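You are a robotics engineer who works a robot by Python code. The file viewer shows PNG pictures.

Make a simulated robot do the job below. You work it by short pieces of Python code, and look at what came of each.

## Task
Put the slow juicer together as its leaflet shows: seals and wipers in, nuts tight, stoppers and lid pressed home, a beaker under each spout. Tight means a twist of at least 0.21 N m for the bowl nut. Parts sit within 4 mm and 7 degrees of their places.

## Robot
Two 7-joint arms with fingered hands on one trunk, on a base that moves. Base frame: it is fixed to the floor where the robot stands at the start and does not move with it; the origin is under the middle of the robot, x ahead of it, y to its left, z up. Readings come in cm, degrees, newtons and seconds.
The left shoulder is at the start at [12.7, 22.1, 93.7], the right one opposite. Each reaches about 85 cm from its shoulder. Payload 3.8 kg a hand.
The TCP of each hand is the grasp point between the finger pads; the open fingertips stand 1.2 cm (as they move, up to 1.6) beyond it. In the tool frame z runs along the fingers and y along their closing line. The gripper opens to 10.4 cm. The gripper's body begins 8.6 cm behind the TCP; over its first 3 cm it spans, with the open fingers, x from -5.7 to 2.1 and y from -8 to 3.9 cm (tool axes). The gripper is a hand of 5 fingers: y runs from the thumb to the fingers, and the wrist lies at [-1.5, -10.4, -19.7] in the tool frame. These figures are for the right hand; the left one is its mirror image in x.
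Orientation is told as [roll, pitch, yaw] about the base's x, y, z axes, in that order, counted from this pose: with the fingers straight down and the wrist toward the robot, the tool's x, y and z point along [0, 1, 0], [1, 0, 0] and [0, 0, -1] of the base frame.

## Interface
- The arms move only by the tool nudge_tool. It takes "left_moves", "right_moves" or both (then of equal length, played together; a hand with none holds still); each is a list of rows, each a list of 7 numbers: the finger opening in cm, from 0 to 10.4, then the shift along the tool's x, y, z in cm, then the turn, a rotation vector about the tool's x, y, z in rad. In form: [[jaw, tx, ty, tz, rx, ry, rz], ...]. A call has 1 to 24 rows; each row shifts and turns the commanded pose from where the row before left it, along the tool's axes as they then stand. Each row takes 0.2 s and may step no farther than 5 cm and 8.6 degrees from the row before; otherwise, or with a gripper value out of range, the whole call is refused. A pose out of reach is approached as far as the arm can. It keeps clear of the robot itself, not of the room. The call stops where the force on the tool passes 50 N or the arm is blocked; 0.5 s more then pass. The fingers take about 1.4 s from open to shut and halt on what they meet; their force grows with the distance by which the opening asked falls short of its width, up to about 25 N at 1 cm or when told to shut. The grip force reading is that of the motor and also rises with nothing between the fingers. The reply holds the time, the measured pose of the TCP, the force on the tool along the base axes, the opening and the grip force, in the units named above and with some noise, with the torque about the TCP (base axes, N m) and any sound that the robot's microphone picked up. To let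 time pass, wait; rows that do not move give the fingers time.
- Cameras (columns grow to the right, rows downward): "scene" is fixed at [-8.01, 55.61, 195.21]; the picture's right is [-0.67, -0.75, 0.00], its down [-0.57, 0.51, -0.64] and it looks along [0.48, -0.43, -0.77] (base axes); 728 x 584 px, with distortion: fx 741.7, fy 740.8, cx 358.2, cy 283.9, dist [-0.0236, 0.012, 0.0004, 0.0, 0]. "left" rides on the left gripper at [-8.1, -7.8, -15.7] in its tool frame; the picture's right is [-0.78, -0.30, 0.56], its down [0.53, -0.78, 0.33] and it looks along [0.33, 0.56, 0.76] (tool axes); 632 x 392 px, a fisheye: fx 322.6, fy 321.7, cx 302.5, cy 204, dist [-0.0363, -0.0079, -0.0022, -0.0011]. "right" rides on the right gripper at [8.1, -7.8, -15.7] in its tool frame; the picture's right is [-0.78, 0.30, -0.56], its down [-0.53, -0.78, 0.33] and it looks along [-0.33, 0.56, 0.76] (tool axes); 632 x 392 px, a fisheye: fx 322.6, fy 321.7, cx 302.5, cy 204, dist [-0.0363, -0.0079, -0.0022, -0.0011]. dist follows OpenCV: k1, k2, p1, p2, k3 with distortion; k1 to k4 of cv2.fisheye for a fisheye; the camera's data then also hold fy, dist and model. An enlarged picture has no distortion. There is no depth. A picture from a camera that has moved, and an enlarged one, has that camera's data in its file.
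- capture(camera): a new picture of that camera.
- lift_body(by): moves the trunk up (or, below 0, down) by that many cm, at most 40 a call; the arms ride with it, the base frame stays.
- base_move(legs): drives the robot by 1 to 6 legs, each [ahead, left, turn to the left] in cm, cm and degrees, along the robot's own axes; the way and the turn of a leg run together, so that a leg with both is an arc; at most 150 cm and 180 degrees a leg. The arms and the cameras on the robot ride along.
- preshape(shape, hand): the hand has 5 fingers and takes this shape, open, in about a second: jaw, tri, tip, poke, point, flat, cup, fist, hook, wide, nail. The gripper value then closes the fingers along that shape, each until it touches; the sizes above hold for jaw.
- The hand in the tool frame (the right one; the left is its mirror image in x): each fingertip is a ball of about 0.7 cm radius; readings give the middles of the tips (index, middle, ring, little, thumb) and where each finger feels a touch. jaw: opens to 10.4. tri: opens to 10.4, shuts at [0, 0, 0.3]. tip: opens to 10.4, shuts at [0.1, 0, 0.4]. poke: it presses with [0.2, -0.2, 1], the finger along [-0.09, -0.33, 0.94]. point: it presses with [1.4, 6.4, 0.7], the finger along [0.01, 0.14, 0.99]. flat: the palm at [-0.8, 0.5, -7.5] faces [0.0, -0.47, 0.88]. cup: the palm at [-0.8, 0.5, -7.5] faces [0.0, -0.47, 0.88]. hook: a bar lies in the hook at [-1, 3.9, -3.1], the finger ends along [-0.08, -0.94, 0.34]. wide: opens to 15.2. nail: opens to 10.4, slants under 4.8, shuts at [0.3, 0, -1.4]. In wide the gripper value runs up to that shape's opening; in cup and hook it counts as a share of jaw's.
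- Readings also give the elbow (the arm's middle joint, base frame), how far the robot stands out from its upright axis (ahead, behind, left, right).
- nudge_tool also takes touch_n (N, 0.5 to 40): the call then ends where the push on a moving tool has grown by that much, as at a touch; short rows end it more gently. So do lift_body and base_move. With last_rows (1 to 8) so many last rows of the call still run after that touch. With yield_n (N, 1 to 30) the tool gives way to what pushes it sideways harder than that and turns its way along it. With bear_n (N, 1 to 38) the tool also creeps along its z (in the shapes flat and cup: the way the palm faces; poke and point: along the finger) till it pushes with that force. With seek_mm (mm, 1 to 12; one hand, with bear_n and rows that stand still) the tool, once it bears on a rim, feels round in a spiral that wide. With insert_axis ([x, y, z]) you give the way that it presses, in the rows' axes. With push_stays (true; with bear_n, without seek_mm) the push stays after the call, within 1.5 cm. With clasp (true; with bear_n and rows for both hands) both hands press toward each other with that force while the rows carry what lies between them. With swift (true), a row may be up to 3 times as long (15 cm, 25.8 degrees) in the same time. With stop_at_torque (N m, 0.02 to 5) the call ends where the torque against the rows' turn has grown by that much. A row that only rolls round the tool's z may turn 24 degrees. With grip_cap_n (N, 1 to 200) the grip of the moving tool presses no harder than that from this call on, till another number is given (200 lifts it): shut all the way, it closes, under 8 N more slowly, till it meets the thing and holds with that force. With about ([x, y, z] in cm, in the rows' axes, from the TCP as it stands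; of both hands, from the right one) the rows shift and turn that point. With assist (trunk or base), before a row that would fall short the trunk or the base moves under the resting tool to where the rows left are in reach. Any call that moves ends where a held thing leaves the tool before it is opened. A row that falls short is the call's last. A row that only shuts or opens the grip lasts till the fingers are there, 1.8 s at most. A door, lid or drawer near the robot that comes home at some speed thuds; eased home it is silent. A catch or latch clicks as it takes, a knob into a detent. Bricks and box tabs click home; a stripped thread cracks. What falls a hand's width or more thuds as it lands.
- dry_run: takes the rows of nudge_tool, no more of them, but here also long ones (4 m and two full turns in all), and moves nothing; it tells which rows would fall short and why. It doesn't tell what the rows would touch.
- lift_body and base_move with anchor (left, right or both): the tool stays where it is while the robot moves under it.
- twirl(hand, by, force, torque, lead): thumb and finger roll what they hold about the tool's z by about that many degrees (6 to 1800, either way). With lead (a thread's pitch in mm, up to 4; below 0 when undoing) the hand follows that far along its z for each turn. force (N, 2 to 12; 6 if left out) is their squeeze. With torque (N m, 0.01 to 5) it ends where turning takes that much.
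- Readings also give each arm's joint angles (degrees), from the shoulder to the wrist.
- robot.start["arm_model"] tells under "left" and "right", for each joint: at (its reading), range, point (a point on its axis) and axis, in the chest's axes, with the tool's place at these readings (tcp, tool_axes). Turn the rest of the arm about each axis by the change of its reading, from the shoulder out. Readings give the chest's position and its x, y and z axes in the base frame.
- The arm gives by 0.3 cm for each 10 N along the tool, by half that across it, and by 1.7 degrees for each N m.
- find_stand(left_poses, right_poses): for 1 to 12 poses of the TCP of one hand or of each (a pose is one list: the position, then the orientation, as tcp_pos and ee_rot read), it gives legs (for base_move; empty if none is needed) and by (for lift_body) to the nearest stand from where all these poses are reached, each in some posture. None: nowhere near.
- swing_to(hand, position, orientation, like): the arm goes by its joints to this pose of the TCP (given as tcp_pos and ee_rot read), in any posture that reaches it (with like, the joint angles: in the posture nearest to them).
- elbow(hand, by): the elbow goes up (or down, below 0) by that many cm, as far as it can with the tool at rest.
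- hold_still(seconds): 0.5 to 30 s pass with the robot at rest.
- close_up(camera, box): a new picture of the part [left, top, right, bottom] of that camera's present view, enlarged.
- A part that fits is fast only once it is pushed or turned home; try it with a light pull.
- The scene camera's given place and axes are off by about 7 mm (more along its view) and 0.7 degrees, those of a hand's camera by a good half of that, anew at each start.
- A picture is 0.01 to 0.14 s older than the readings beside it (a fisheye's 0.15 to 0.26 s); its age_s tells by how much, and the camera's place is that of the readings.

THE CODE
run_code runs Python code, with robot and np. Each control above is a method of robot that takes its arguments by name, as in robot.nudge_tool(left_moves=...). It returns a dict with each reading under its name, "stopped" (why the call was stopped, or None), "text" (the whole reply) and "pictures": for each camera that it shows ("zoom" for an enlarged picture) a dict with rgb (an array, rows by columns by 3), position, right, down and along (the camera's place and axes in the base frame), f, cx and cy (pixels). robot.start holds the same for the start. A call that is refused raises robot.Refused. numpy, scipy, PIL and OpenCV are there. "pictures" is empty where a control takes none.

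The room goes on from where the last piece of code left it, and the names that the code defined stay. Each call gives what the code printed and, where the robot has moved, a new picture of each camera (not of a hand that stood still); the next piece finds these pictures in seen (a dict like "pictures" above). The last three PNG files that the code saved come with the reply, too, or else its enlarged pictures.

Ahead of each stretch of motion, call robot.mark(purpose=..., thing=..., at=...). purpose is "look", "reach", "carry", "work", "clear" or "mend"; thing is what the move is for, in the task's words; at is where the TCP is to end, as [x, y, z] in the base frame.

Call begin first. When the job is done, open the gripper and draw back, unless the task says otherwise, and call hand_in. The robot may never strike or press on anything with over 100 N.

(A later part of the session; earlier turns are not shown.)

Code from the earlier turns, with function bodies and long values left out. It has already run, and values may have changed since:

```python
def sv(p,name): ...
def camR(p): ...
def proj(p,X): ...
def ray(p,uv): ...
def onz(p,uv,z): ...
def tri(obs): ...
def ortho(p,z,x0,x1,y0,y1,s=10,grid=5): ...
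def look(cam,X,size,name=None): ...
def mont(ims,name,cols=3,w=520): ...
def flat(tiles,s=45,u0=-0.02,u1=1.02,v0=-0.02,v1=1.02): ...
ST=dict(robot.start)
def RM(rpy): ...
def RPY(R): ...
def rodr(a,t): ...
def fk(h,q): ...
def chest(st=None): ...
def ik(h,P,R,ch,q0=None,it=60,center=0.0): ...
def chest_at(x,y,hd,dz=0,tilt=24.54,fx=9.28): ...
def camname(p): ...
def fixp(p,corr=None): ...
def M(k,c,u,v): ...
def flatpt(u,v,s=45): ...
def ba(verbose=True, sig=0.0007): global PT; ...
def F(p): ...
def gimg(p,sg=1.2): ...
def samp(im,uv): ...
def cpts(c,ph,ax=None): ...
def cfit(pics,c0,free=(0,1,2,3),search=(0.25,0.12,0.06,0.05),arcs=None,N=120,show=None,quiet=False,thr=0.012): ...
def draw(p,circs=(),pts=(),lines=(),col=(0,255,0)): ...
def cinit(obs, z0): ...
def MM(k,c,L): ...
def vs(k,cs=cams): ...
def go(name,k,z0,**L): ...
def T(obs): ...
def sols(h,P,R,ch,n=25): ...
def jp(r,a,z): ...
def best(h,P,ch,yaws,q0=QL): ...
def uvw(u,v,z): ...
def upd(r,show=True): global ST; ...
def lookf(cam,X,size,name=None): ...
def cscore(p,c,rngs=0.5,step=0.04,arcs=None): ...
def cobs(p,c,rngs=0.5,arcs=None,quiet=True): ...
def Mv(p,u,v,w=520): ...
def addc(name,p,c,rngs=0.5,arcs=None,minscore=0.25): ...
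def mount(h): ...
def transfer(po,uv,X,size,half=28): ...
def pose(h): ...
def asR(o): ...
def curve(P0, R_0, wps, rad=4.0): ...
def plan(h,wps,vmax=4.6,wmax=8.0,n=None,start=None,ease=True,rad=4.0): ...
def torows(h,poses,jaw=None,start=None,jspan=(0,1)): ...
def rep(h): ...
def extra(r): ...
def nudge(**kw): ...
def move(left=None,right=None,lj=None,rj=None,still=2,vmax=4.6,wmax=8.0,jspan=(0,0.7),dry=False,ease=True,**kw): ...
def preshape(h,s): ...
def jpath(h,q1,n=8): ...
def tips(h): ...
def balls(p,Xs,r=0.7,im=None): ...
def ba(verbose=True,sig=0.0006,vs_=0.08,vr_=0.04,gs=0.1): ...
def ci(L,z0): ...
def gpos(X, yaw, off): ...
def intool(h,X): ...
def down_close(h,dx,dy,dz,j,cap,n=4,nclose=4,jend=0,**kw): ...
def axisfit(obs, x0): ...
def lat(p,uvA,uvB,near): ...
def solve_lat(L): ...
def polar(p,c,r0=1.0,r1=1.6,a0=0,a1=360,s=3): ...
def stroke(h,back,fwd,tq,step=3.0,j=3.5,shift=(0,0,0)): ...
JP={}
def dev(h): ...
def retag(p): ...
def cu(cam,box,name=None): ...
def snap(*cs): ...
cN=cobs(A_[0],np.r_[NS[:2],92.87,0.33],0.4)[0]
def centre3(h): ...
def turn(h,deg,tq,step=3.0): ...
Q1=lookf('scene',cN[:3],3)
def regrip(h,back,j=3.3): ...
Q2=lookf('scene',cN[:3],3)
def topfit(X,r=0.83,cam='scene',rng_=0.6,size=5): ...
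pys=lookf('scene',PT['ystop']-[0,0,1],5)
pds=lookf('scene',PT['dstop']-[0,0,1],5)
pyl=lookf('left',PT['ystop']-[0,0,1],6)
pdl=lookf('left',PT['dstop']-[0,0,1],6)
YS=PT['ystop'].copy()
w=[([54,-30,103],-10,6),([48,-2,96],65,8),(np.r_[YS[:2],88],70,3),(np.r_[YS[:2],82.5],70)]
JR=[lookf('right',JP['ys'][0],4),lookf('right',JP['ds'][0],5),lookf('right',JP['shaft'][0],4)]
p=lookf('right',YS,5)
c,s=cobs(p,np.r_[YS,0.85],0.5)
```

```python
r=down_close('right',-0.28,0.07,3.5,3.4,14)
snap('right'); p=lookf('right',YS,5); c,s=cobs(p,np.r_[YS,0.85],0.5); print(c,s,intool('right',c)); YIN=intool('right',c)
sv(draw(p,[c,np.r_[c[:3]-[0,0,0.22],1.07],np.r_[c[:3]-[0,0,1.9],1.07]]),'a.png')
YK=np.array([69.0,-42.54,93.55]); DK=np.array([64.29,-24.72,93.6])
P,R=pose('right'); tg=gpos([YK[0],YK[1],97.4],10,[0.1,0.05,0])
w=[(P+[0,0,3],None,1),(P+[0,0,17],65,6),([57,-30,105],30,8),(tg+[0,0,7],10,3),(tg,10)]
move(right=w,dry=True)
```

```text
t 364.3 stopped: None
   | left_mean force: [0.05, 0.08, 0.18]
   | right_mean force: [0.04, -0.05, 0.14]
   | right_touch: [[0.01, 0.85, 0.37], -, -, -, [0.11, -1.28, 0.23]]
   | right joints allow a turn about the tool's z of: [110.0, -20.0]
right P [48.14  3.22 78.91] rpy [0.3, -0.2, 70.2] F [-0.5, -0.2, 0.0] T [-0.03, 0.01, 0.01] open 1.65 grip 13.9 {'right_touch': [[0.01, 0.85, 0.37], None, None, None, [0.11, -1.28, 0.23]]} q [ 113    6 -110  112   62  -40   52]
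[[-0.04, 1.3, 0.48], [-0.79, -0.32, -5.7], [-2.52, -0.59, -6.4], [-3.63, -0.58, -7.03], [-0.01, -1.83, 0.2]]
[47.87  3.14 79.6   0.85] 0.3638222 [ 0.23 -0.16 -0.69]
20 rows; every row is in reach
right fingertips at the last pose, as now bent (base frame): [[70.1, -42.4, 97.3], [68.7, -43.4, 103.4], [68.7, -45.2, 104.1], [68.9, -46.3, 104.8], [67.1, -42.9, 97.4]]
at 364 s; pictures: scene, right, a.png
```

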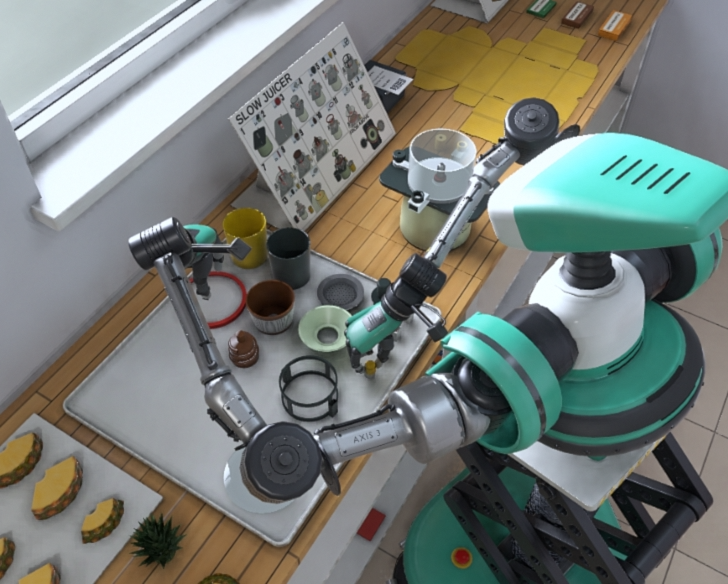

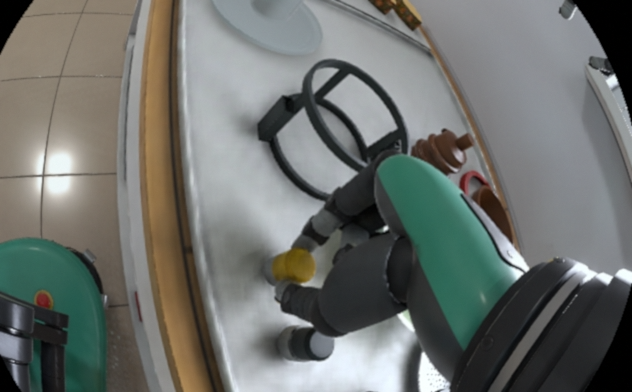

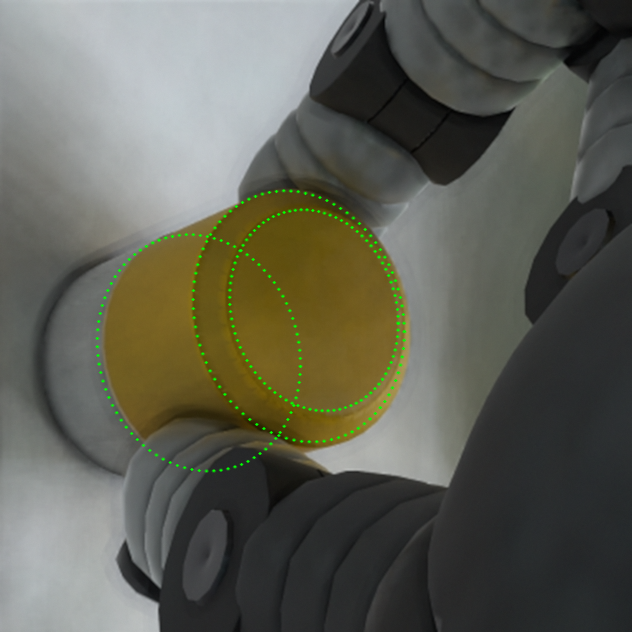

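```python
tg=gpos([YK[0],YK[1],96.9],10,[0.15,-0.12,0])
w=[(P+[0,0,4],None,1),(P+[0,0,17],65,6),([57,-30,105],30,8),(tg+[0,0,7.5],10,3),(tg,10)]
robot.mark(purpose='carry',thing='yellow stopper',at=[tg[0],tg[1],94.8])
r=move(right=w,vmax=4.2,still=4); print(ST['right_fingertips'])
snap(); P,R=pose('right'); A_=[lookf(c_,P+[0,0,-1.5],7) for c_ in ('right','scene')]
X=P+R@YIN
mont([draw(p,[np.r_[X,0.85],np.r_[X-[0,0,1.9],1.07],np.r_[YK,0.95]],[YK]) for p in A_]+[lookf('scene',YS-[0,0,2.5],6)],'a.png',cols=3,w=600)
```

```text
t 369.2 stopped: None
   | left_mean force: [0.07, -0.03, -0.05]
   | right_mean force: [0.37, -0.06, -0.04]
   | right_touch: [[0.0, 0.88, 0.38], -, -, -, [0.03, -1.24, 0.25]]
   | right joints allow a turn about the tool's z of: [160.0, -130.0]
right P [ 69.05 -42.69  97.08] rpy [-0.3, -0.1, 10.0] F [-0.4, 0.1, -0.1] T [0.01, 0.01, 0.01] open 1.65 grip 14.0 {'right_touch': [[0.0, 0.88, 0.38], None, None, None, [0.03, -1.24, 0.25]]} q [ 128   72 -100  111   83  -67   31]
[[0.01, 1.31, 0.39], [-0.85, -0.24, -5.88], [-2.58, -0.44, -6.54], [-3.82, -0.5, -7.06], [-0.01, -1.83, 0.2]]
at 369 s; pictures: scene, right, a.png
```

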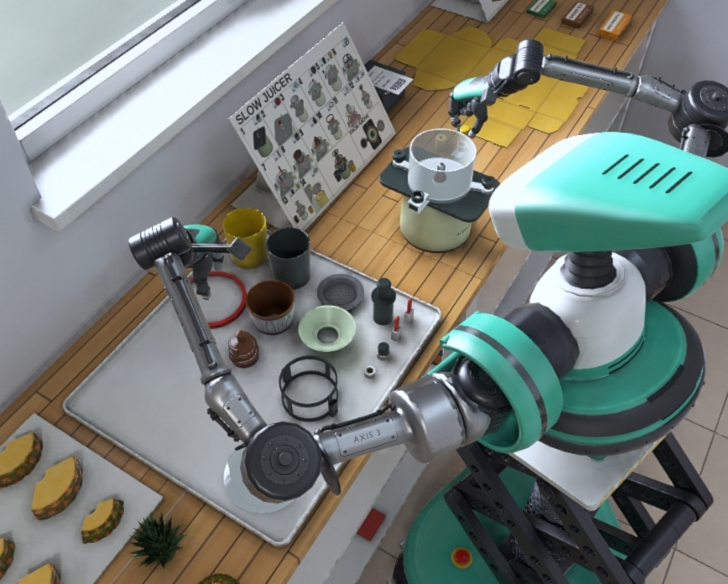

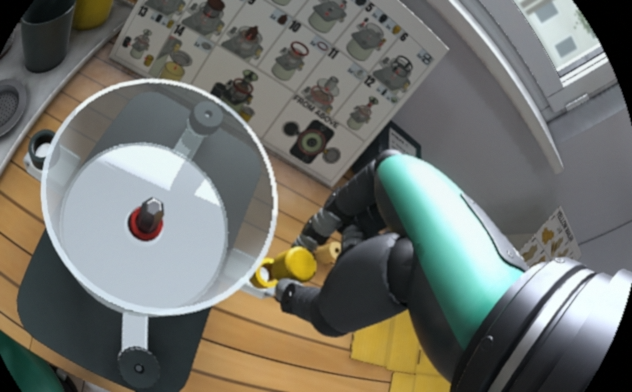

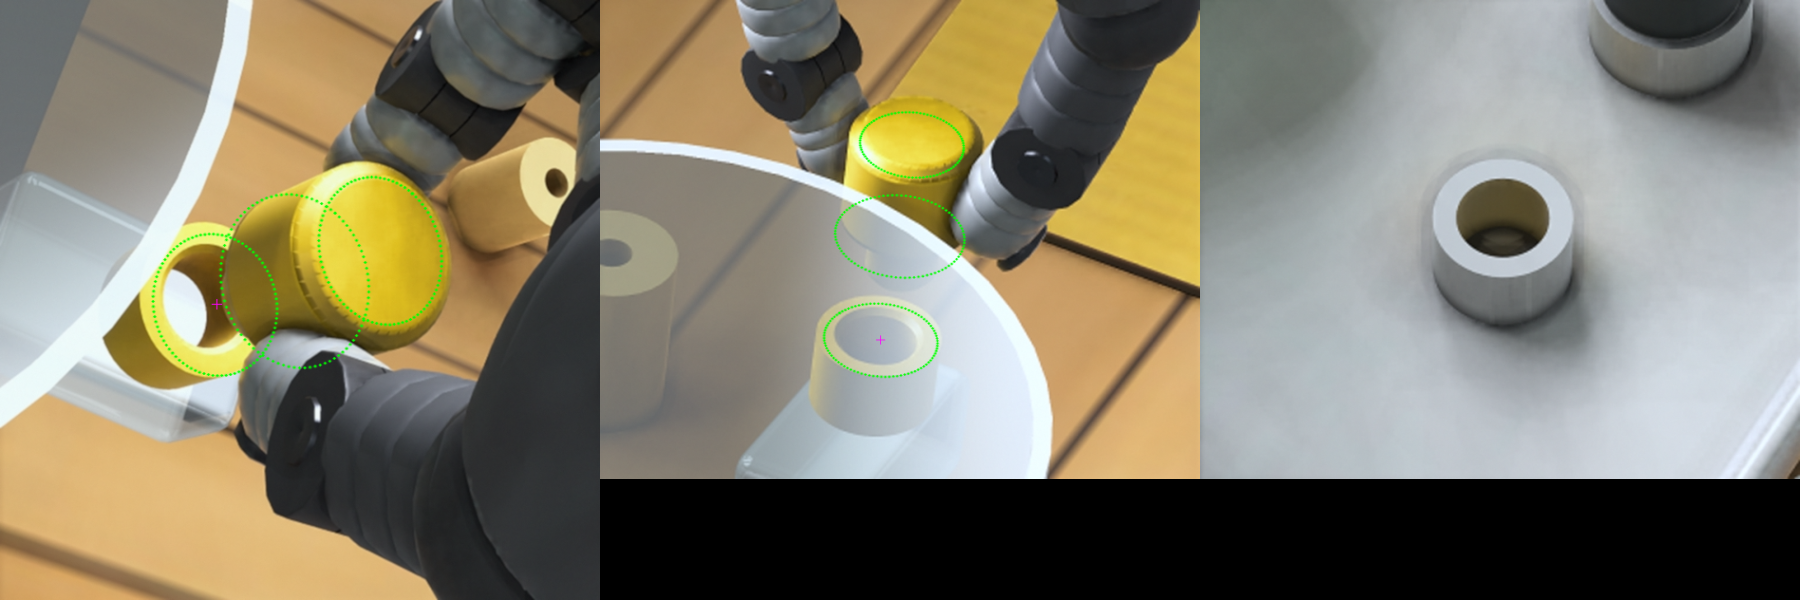

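```python
def ci(L,z0,w=520): return cinit([(p,[Mv(p,*u,w)[1] for u in us]) for p,us in L],z0)
sk=ci([(A_[0],[(141,295),(205,222),(215,377),(165,352)]),(A_[1],[(815,335),(875,296),(940,340),(880,377)])],93.6,600); sk=cfit(A_,sk,search=(0.06,0.04))
tp=ci([(A_[0],[(305,240),(360,162),(452,255),(395,335)]),(A_[1],[(849,135),(912,97),(982,140),(915,180)])],97.7,600); print(tp); tp=cfit(A_,tp,search=(0.06,0.04))
print(sk[:3]-tp[:3], intool('right',tp))
mont([draw(p,[sk,tp,np.r_[tp[:3]-[0,0,1.7],1.07],np.r_[tp[:3]-[0,0,2.9],0.55]]) for p in A_],'a.png',cols=2,w=728)
```

```text
circle [ 68.89 -42.33  93.83   1.05] inl 0.88 200
[ 68.7  -42.36  98.05   1.04]
  circle [ 68.64 -42.32  98.11   1.08] inl 0.85 204
[ 0.25 -0.01 -4.28] [ 0.43 -0.34 -1.03]
at 369 s; pictures: a.png
```

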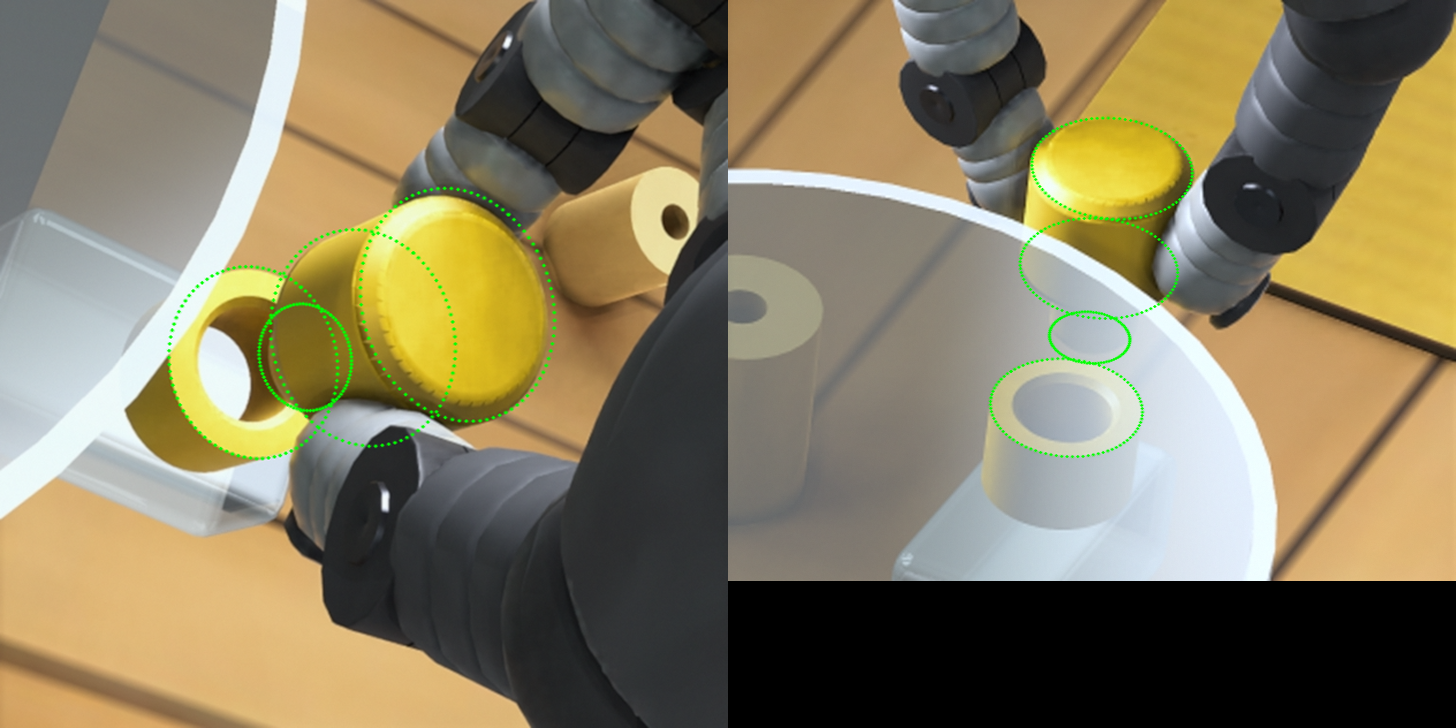

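```python
def at_z(p,c,z): return onz(F(p),proj(F(p),c[:3])[0],z)
ds=[]
for p,uv in ((A_[0],(384,246)),(A_[1],(915,131))):
    s_=cfit([p],np.r_[at_z(p,sk,93.6),1.05],free=(0,1),search=(0.06,0.04),quiet=True); t_=onz(F(p),Mv(p,*uv,600)[1],P[2]+0.69); print(s_[:3],t_,s_[:3]-t_); ds.append((s_[:3]-t_)[:2])
d=np.mean(ds,0); tg=P+[d[0],d[1],0]; print(d)
r=move(right=[(tg+[0,0,-0.6],None,0.2),(tg+[0,0,-2.6],None)],vmax=0.35,still=3,touch_n=3); print(ST['right_fingertips'])
snap(); P,R=pose('right'); A_=[lookf(c_,YK+[0,0,1],6) for c_ in ('right','scene')]
mont(A_,'a.png',cols=2,w=600)
```

```text
[ 68.98 -42.41  93.6 ] [ 68.91 -42.5   97.77] [ 0.07  0.09 -4.17]
[ 69.06 -42.55  93.6 ] [ 69.05 -42.79  97.77] [ 0.01  0.24 -4.17]
[0.04 0.17]
t 371.3 stopped: stopped in row 8 (right hand): the force on the tool changed by as much as was asked; the commanded pose now lies on the row's line, as far along as the tool got
   | right_touch: [[0.08, 0.98, 0.39], -, -, -, [-0.04, -1.15, 0.2]]
   | right joints allow a turn about the tool's z of: [160.0, -150.0]
   | stopped in row 8 (right hand): the force on the tool changed by as much as was asked; the commanded pose now lies on the row's line, as far along as the tool got
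right P [ 69.12 -42.47  95.44] rpy [-0.3, -0.1, 10.0] F [-0.2, 0.6, 0.6] T [-0.03, -0.01, 0.03] open 1.58 grip 14.2 {'right_touch': [[0.08, 0.98, 0.39], None, None, None, [-0.04, -1.15, 0.2]]} q [ 126   72 -100  112   81  -65   32]
[[0.0, 1.47, 0.43], [-0.85, -0.24, -5.88], [-2.58, -0.44, -6.54], [-3.82, -0.5, -7.06], [-0.08, -1.67, 0.24]]
at 371 s; pictures: scene, right, a.png
```

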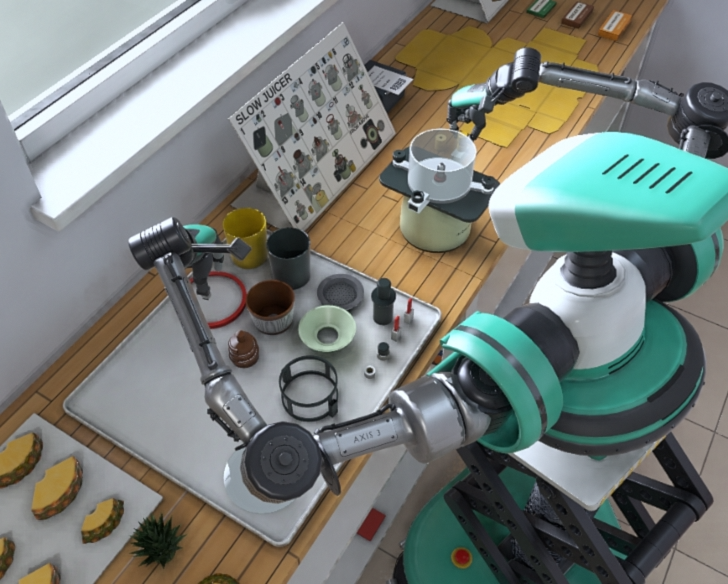

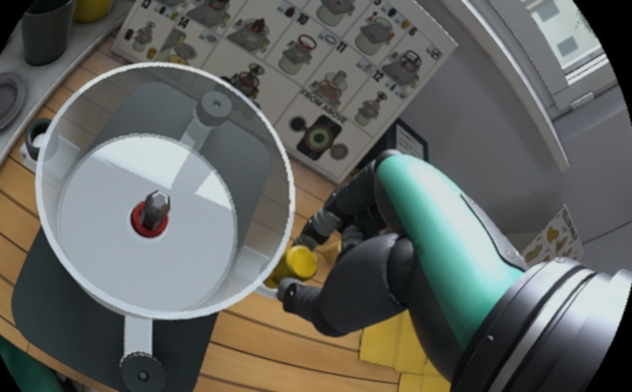

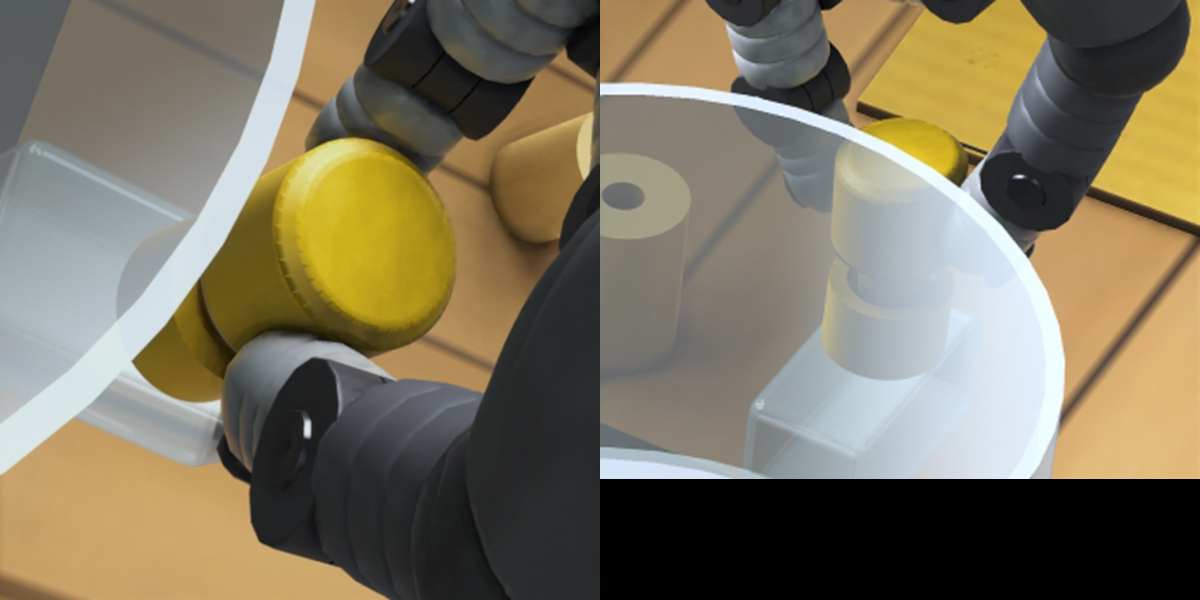

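```python
robot.mark(purpose='work',thing='yellow stopper',at=[69.1,-42.5,94.8])
r=nudge(right_moves=[[0,0,0,0,0,0,0]]*8,bear_n=12,grip_cap_n=25); print(ST['right_fingertips'])
snap(); P,R=pose('right'); A_=[lookf(c_,YK+[0,0,1],6) for c_ in ('right','scene')]
mont(A_,'a.png',cols=2,w=600)
```

```text
t 373.0 stopped: None
   | left_mean force: [-0.04, 0.04, -0.02]
   | right_mean force: [0.71, -2.21, 7.77]
   | right_touch: [[0.0, 1.03, 0.46], -, -, -, [0.01, -1.2, 0.1]]
   | right joints allow a turn about the tool's z of: [160.0, -170.0]
   | heard: snap
right P [ 69.18 -42.51  94.45] rpy [-0.5, -0.7, 10.0] F [0.8, -3.9, 11.9] T [0.02, -0.01, -0.01] open 1.39 grip 24.1 {'right_touch': [[0.0, 1.03, 0.46], None, None, None, [0.01, -1.2, 0.1]]} q [ 124   73 -101  112   79  -64   33]
[[0.0, 1.47, 0.43], [-0.85, -0.24, -5.88], [-2.58, -0.44, -6.54], [-3.82, -0.5, -7.06], [-0.06, -1.64, 0.23]]
at 373 s; pictures: scene, right, a.png
```

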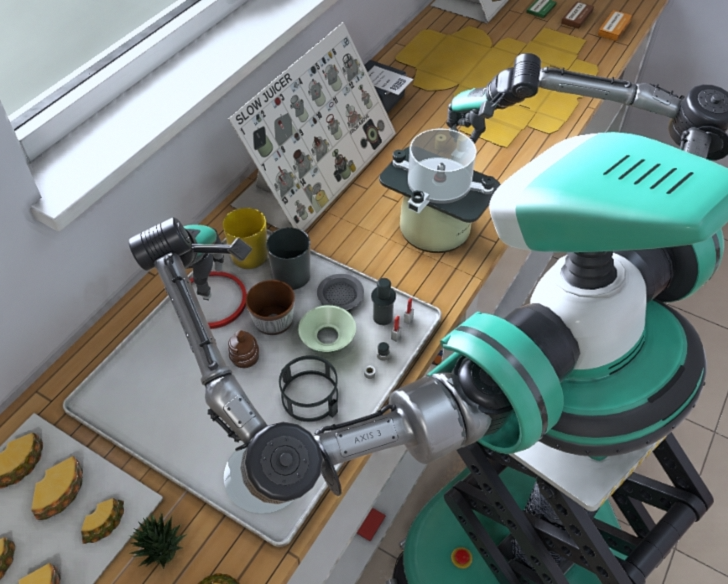

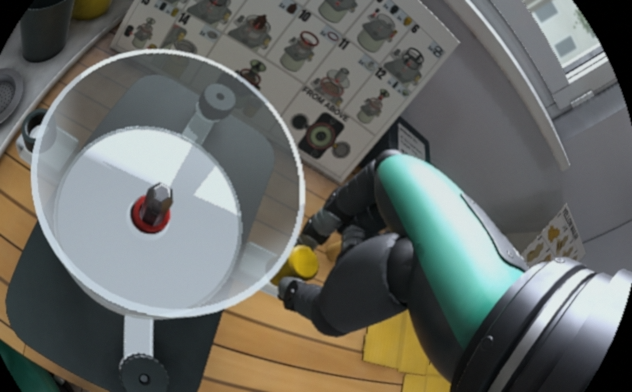

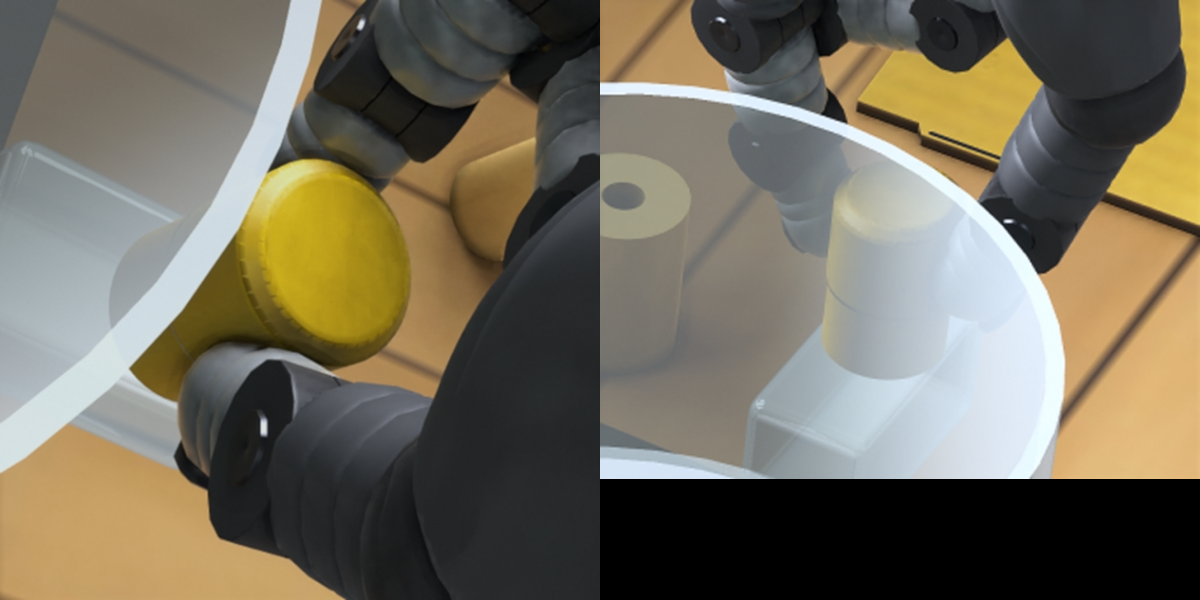

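```python
DS=PT['dstop'].copy(); DS[2]=79.6
for y in (-10,-20,-30,-40,-50): print(y,*ik('left',DS+[0,0,-0.6],RM([0,0,y]),chest(),[118,60,-80,130,70,-90,60],center=1))
for y in (15,0,-15,-25): print(y,*ik('left',DK+[0,0,1.2],RM([0,0,y]),chest(),[118,10,-80,90,70,-90,60],center=1))
wl=[([54,6,96],-30,8),(np.r_[DS[:2],89],-22,3),(np.r_[DS[:2],83],-22)]
move(left=wl[:-1]+[(np.r_[DS[:2],79],-22)],dry=True)
```

```text
-10 [ 94.57  64.31 -99.46 144.    43.15 -74.82  76.74] 3.382237067794316 0.0 [ 36.02  32.03 103.82]
-20 [ 93.21  70.36 -98.14 144.    46.37 -64.33  62.33] 3.1244813217765164 0.0 [ 33.28  33.51 104.02]
-30 [ 92.06  75.23 -97.27 144.    50.84 -55.61  47.96] 2.509040580282116 0.0 [ 30.99  34.48 104.27]
-40 [ 91.42  78.69 -96.81 144.    56.46 -49.32  33.65] 1.6385463369216882 0.0 [ 29.33  35.05 104.54]
-50 [ 91.19  80.96 -96.47 144.    62.94 -45.42  19.4 ] 0.6064707704701631 0.0 [ 28.24  35.37 104.76]
15 [122.23   4.97 -94.98  92.55  72.2  -93.55 101.33] 0.0007476083829322983 21.452621939474028 [ 48.88   6.56 115.76]
0 [114.56  10.5  -87.75  97.67  64.31 -90.82  86.55] 0.00016509585239615453 24.17947888603385 [ 49.66   9.37 112.37]
-15 [110.67  15.15 -84.2  100.75  63.18 -84.03  71.39] 9.40983100637149e-15 30.965999962548665 [ 49.67  11.75 110.57]
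-25 [108.99  17.8  -82.7  101.58  64.93 -78.79  60.66] 2.978432173198745e-14 36.20611416525749 [ 49.51  13.09 109.78]
13 rows; left hand would fall short: row 6, 7, 8, 9, 10 (row 6: joint 4 at its end (1 is at the shoulder); short by 0.6 cm and 0.0 degrees; the last pose is in reach with the trunk moved by 5.0 cm; with assist the robot looks for a place from which the rows are in reach)
left fingertips at the last pose, as now bent (base frame): [[51.8, -3.3, 78.6], [52.5, -1.7, 78.6], [49.7, 1.1, 84.6], [50.0, 2.2, 85.2], [46.6, -0.3, 78.7]]
at 373 s; pictures: scene
```

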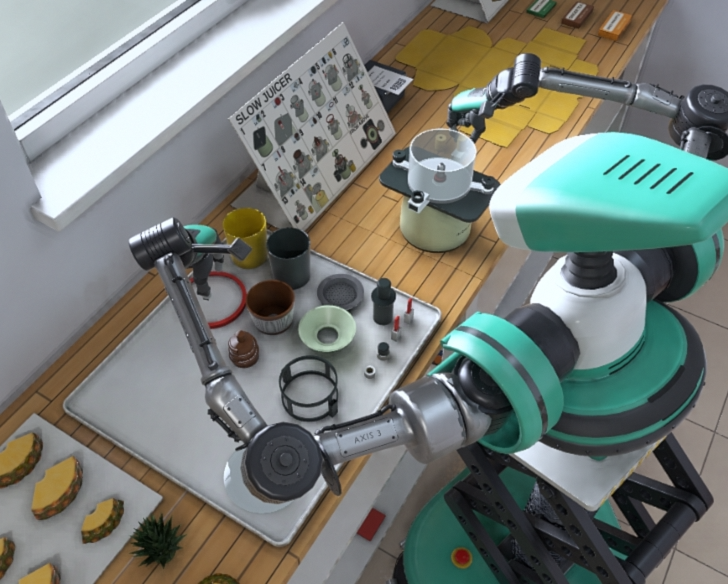

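```python
robot.mark(purpose='clear',thing='yellow stopper',at=[69,-43,104])
r=nudge(right_moves=[[3.6,0,0,-0.3,0,0,0],[3.8,0,0,-0.7,0,0,0],[3.8,-0.3,0,-1.2,0,0,0]])
r=upd(robot.lift_body(by=8)); rep('left'); rep('right'); print(r['chest position'],r['chest axes'])
preshape('left','tip')
for y in (-10,-20,-30,-40): print(y,*ik('left',DS+[0,0,-0.6],RM([0,0,y]),chest(),[118,60,-80,130,70,-90,60],center=1))
for y in (15,0,-15,-25): print(y,*ik('left',DK+[0,0,1.2],RM([0,0,y]),chest(),[118,10,-80,90,70,-90,60],center=1))
wl=[([56,8,98],-30,8),(np.r_[DS[:2],89],-22,3),(np.r_[DS[:2],83],-22)]
wr=[([66,-52,105],35,5),([60,-57,103],60)]
move(left=wl[:-1]+[(np.r_[DS[:2],79],-22)],right=wr,dry=True)
```

```text
t 374.1 stopped: None
   | right joints allow a turn about the tool's z of: [160.0, -150.0]
right P [ 69.03 -42.73  96.05] rpy [-0.2, -0.2, 10.1] F [-0.1, 0.1, -0.3] T [-0.02, 0.04, 0.01] open 3.62 grip 0.1 {} q [125  72 -99 111  81 -66  32]
t 375.9 stopped: None
left P [ 66.48  21.87 110.7 ] rpy [-0.3, -0.3, -45.1] F [0.8, 1.2, 0.5] T [0.04, 0.0, 0.01] open 4.37 grip 0.1 {} q [ 76  64 -33  84  94 -93 -28]
right P [ 69.17 -42.89 103.93] rpy [-0.3, 0.1, 10.1] F [0.7, -0.2, 0.6] T [-0.05, 0.02, -0.01] open 3.97 grip 0.1 {} q [ 78  64 -53 104  70 -78  26]
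[14.13, -15.03, 116.11] [[0.9914, -0.0014, -0.1312], [0.0014, 1.0, 0.0], [0.1312, -0.0001, 0.9914]]
t 376.8 stopped: None
9.78 [[-0.11, 5.75, 0.31], [0.91, -0.3, -4.5], [2.57, -0.69, -5.66], [3.58, -0.85, -6.12], [0.0, -5.89, 0.17]]
-10 [  79.27   63.43 -110.65  138.6    16.82  -65.85   86.12] 0.0031157736640728536 5.403468695600878 [ 32.61  31.93 109.82]
-20 [  78.45   67.12 -109.12  138.01   19.07  -56.69   74.33] 0.0030907229265221886 5.989245732303459 [ 31.03  32.87 110.21]
-30 [  78.28   69.84 -107.85  136.69   24.27  -48.04   61.09] 0.003008113941148474 7.314889754568554 [ 29.88  33.5  110.63]
-40 [  79.02   71.47 -107.27  134.69   32.9   -40.53   45.56] 0.002826693557090358 9.305471376630095 [ 29.25  33.85 111.04]
15 [102.12   4.07 -96.49  88.4   58.34 -90.52 100.7 ] 0.00010393089532141857 24.483075608710735 [ 47.42   6.17 117.7 ]
0 [100.49   9.58 -94.83  93.59  55.61 -82.71  87.79] 9.639783868787592e-15 32.28911597569834 [ 47.41   8.98 116.96]
-15 [ 98.83  14.48 -93.2   96.57  55.76 -74.01  73.13] 1.831929170763741e-14 37.48444075790654 [ 47.16  11.47 116.19]
-25 [ 97.35  17.21 -91.69  97.26  57.6  -68.43  61.86] 1.2968283653627175e-14 40.21494648354127 [ 46.92  12.85 115.51]
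14 rows; left hand would fall short: row 8, 9 (row 8: joint 4 at its end (1 is at the shoulder); short by 1.1 cm and 1.0 degrees; another posture of the arm reaches the last pose; with assist the robot looks for a place from which the rows are in reach)
left fingertips at the last pose, as now bent (base frame): [[54.6, -3.7, 78.6], [49.3, -0.5, 83.5], [49.6, 1.1, 84.5], [50.0, 2.2, 85.1], [43.8, 0.8, 78.6]]
right fingertips at the last pose, as now bent (base frame): [[61.4, -54.6, 102.7], [60.6, -57.7, 107.8], [61.7, -58.8, 108.6], [62.7, -59.5, 109.3], [58.6, -59.3, 102.7]]
at 377 s; pictures: scene, right, left
```

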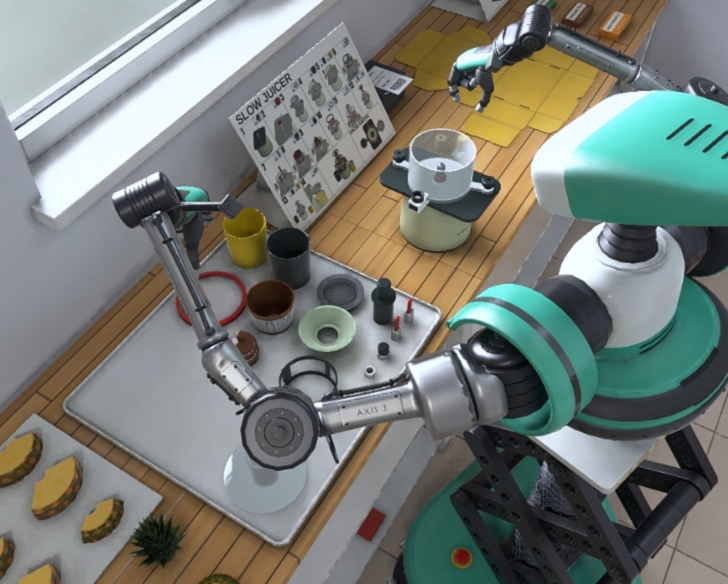

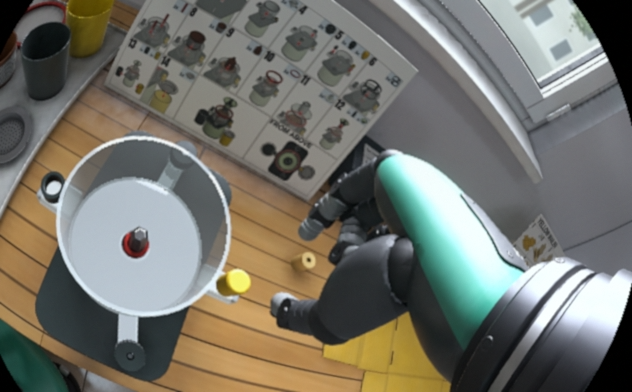

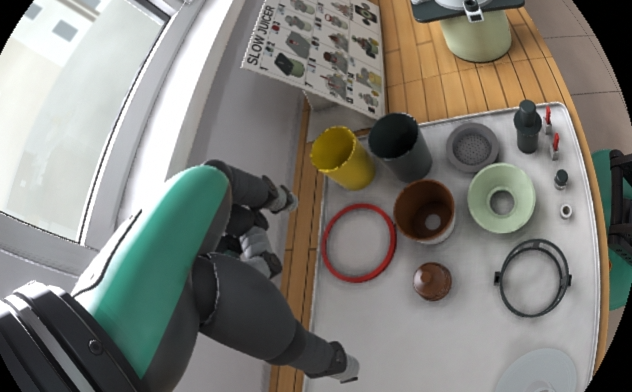

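```python
wl=[([58,8,96],-32,8),([53.5,2.5,87],-27,3),(np.r_[DS[:2],83],-25)]
move(left=wl+[(np.r_[DS[:2],79],-25)],right=wr,dry=True)
```

```text
13 rows; every row is in reach
left fingertips at the last pose, as now bent (base frame): [[54.5, -4.0, 78.6], [49.4, -0.5, 83.6], [49.8, 1.1, 84.5], [50.2, 2.1, 85.1], [43.9, 1.1, 78.7]]
right fingertips at the last pose, as now bent (base frame): [[61.4, -54.6, 102.7], [60.6, -57.7, 107.9], [61.7, -58.8, 108.7], [62.7, -59.5, 109.3], [58.6, -59.3, 102.8]]
at 379 s; pictures: scene
```

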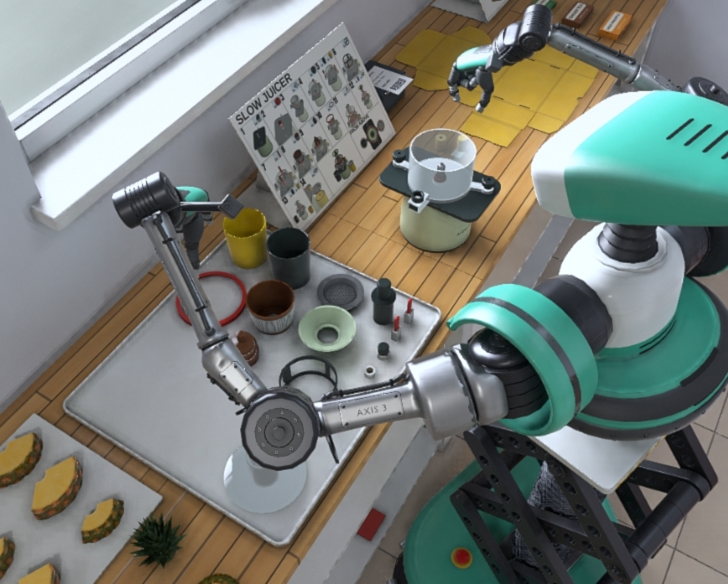

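```python
snap(); CG0=[lookf('left',[51.9,14.9,79],16)]
robot.mark(purpose='reach',thing='dark stopper',at=[DS[0],DS[1],79.0])
r=move(left=wl,right=wr,lj=3.4,jspan=(0,0.45),vmax=3.4,still=4)
snap('left'); p=lookf('left',DS,5); c,s=cobs(p,np.r_[DS,0.85],0.5); print(c,s,intool('left',c),intool('left',DS))
sv(draw(p,[c,np.r_[c[:3]-[0,0,0.22],1.07],np.r_[c[:3]-[0,0,1.9],1.07]]),'a.png')
```

```text
t 385.5 stopped: None
   | left_mean force: [-0.09, 0.31, 0.03]
   | right_mean force: [-0.26, -0.1, -0.21]
   | left joints allow a turn about the tool's z of: [230.0, -60.0]
   | right joints allow a turn about the tool's z of: [130.0, -50.0]
left P [49.42 -1.59 82.91] rpy [-0.1, 0.1, -25.2] F [-0.2, 0.4, -0.3] T [0.02, -0.04, -0.01] open 3.31 grip 0.1 {} q [ 32  68 -54 142  30 -62  48]
right P [ 60.07 -57.   102.97] rpy [0.2, -0.4, 59.6] F [-0.1, 0.6, 0.7] T [0.02, 0.01, 0.01] open 3.97 grip 0.0 {} q [ 66  82 -44  88 116 -83 -54]
[49.42 -1.59 79.6   0.85] 0.44702 [0.01 0.   3.31] [-0.06 -0.05  3.31]
at 386 s; pictures: scene, right, left, a.png
```

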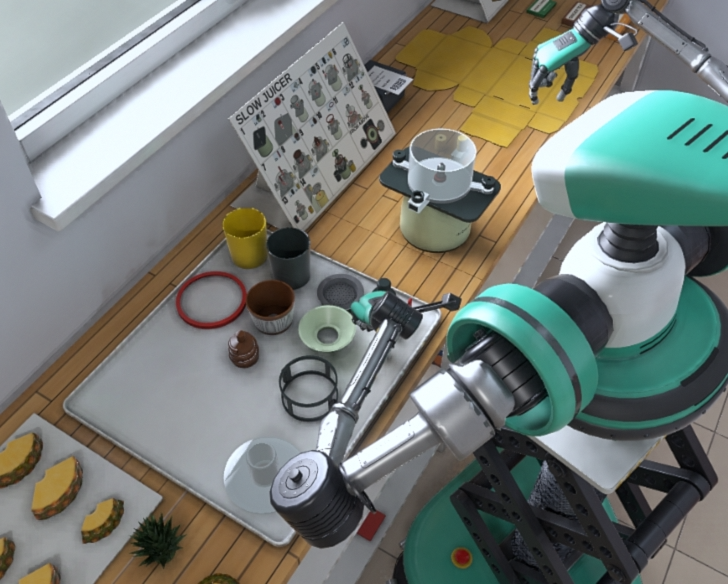

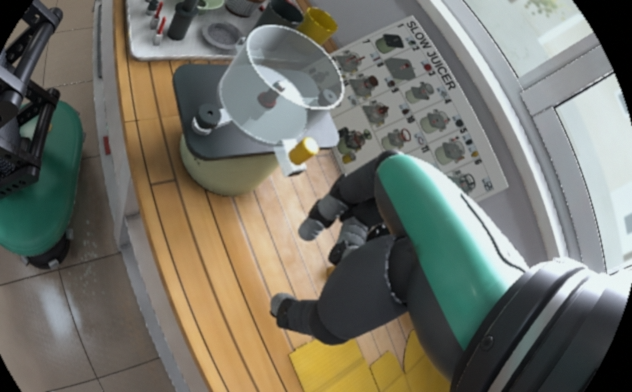

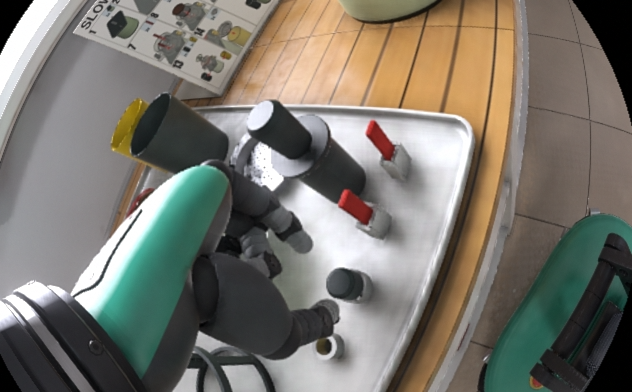

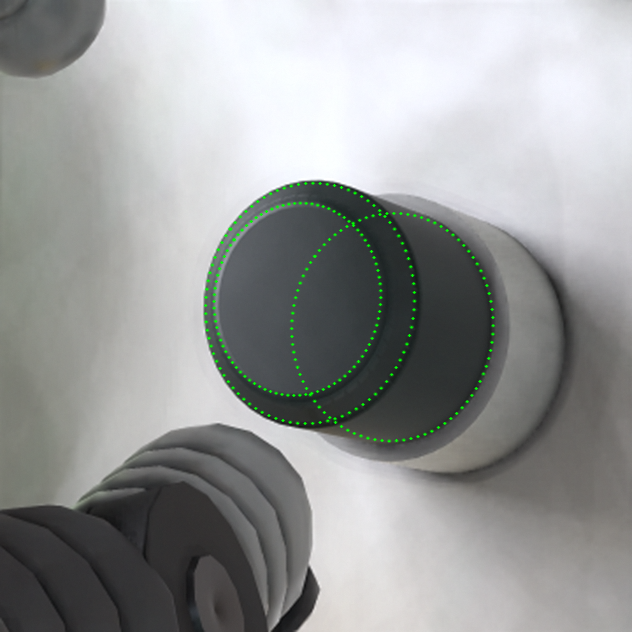

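```python
print(ST['left_elbow'])
W_={k:[lookf('left',PT[k]-[0,0,1.5],6)] for k in ('wip1','wip2')}
r=down_close('left',-0.08,-0.15,3.75,3.3,14); print(ST['left_elbow'])
snap('left'); p=lookf('left',DS,5); c,s=cobs(p,np.r_[DS,0.85],0.5); print(c,s,intool('left',c)); DIN=intool('left',c)
mont([draw(p,[c,np.r_[c[:3]-[0,0,0.22],1.07],np.r_[c[:3]-[0,0,1.9],1.07]])]+[draw(W_[k][0],pts=[PT[k]]) for k in W_],'a.png')
P,R=pose('left'); tg=gpos([DK[0],DK[1],97.0],-5,[DIN[0],DIN[1],0])
w=[(P+[0,0,5],None,1.5),([54,3,88],-25,3),([60,0,100],-25,6),(tg+[0,3,7],-8,3),(tg,-5)]
move(left=w,dry=True)
```

```text
[25.17, 33.43, 104.63]
t 388.6 stopped: None
   | left_mean force: [0.27, -0.04, 0.05]
   | left_touch: [[-0.15, 0.97, 0.37], -, -, -, [0.03, -1.11, 0.07]]
   | right_mean force: [-0.04, 0.09, -0.02]
   | left joints allow a turn about the tool's z of: [230.0, -70.0]
left P [49.26 -1.54 79.13] rpy [-0.1, 0.1, -25.2] F [0.3, -0.2, 0.9] T [0.02, 0.0, 0.03] open 1.81 grip 14.0 {'left_touch': [[-0.15, 0.97, 0.37], None, None, None, [0.03, -1.11, 0.07]]} q [ 28  66 -57 138  24 -58  48]
[[-0.04, 1.4, 0.45], [0.8, -0.33, -5.46], [2.45, -0.68, -6.34], [3.66, -0.79, -6.8], [0.01, -1.76, 0.17]]
[24.53, 32.89, 103.3]
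[49.28 -1.49 79.6   0.85] 0.4430575 [ 0.06 -0.   -0.47]
16 rows; every row is in reach
left fingertips at the last pose, as now bent (base frame): [[65.6, -24.9, 96.6], [63.9, -24.0, 102.5], [63.7, -22.4, 103.3], [63.7, -21.2, 103.8], [62.5, -24.6, 96.8]]
at 389 s; pictures: scene, left, a.png
```

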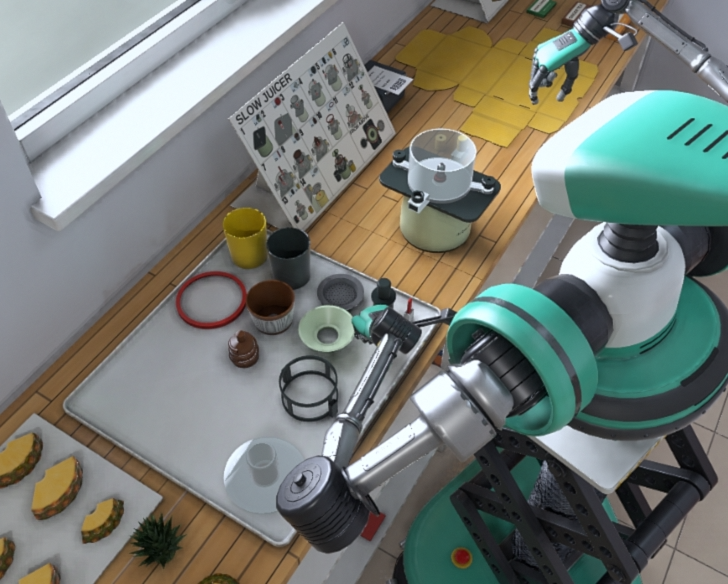

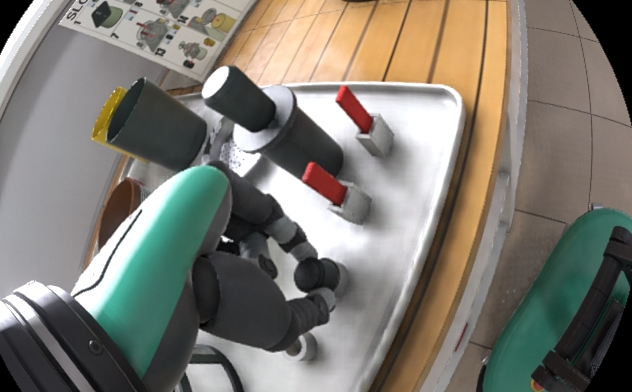

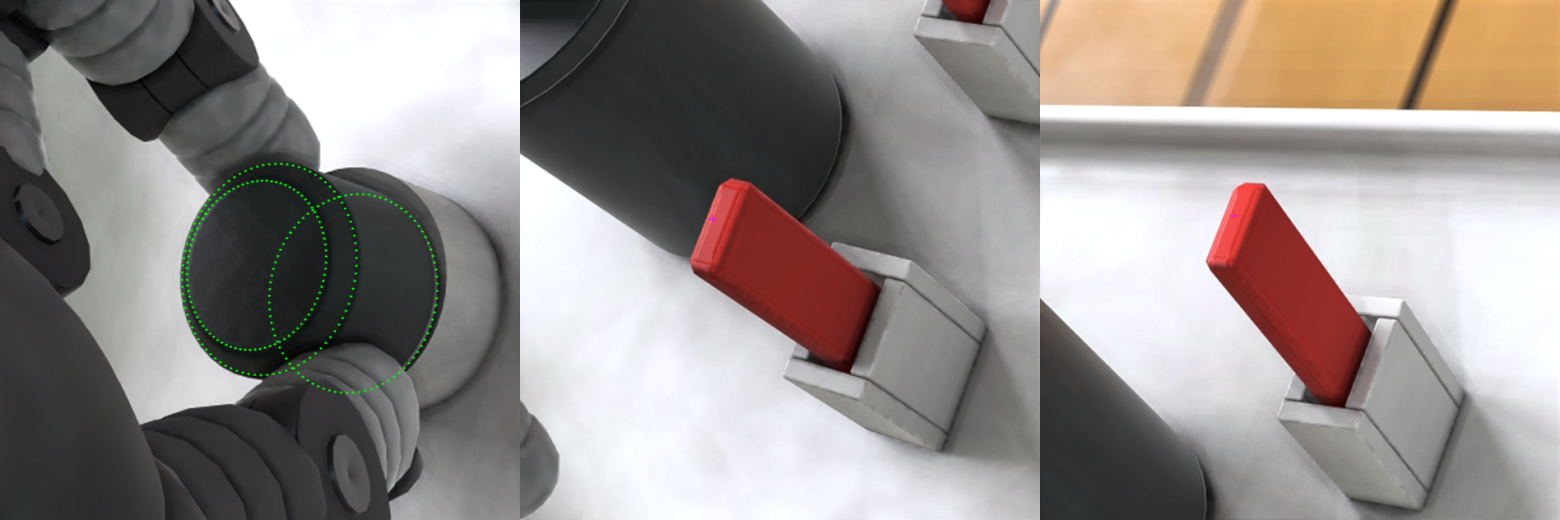

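```python
robot.mark(purpose='carry',thing='dark stopper',at=[tg[0],tg[1],95])
r=move(left=w,vmax=3.8,still=4); print(ST['left_fingertips'],ST['left_elbow'])
snap(); P,R=pose('left'); A_=[lookf(c_,P+[0,0,-1.5],7) for c_ in ('left','scene','right')]
X=P+R@DIN
mont([draw(p,[np.r_[X,0.85],np.r_[X-[0,0,1.9],1.07],np.r_[DK,1.25]],[DK]) for p in A_],'a.png',cols=3,w=600)
```

```text
t 392.7 stopped: None
   | left_mean force: [0.16, -0.14, -0.07]
   | left_touch: [[-0.06, 0.99, 0.36], -, -, -, [-0.02, -1.13, 0.32]]
   | right_mean force: [0.06, -0.18, -0.14]
   | left joints allow a turn about the tool's z of: [140.0, -80.0]
left P [ 64.24 -24.63  96.94] rpy [0.6, -0.1, -4.7] F [-0.2, -0.6, -0.8] T [0.01, 0.02, -0.01] open 1.8 grip 14.2 {'left_touch': [[-0.06, 0.99, 0.36], None, None, None, [-0.02, -1.13, 0.32]]} q [ 79   8 -70  95  36 -97  68]
[[-0.04, 1.4, 0.45], [0.87, -0.22, -5.85], [2.47, -0.37, -6.59], [3.63, -0.51, -7.05], [-0.13, -1.63, 0.24]] [46.02, 8.03, 107.6]
at 393 s; pictures: scene, left, a.png
```

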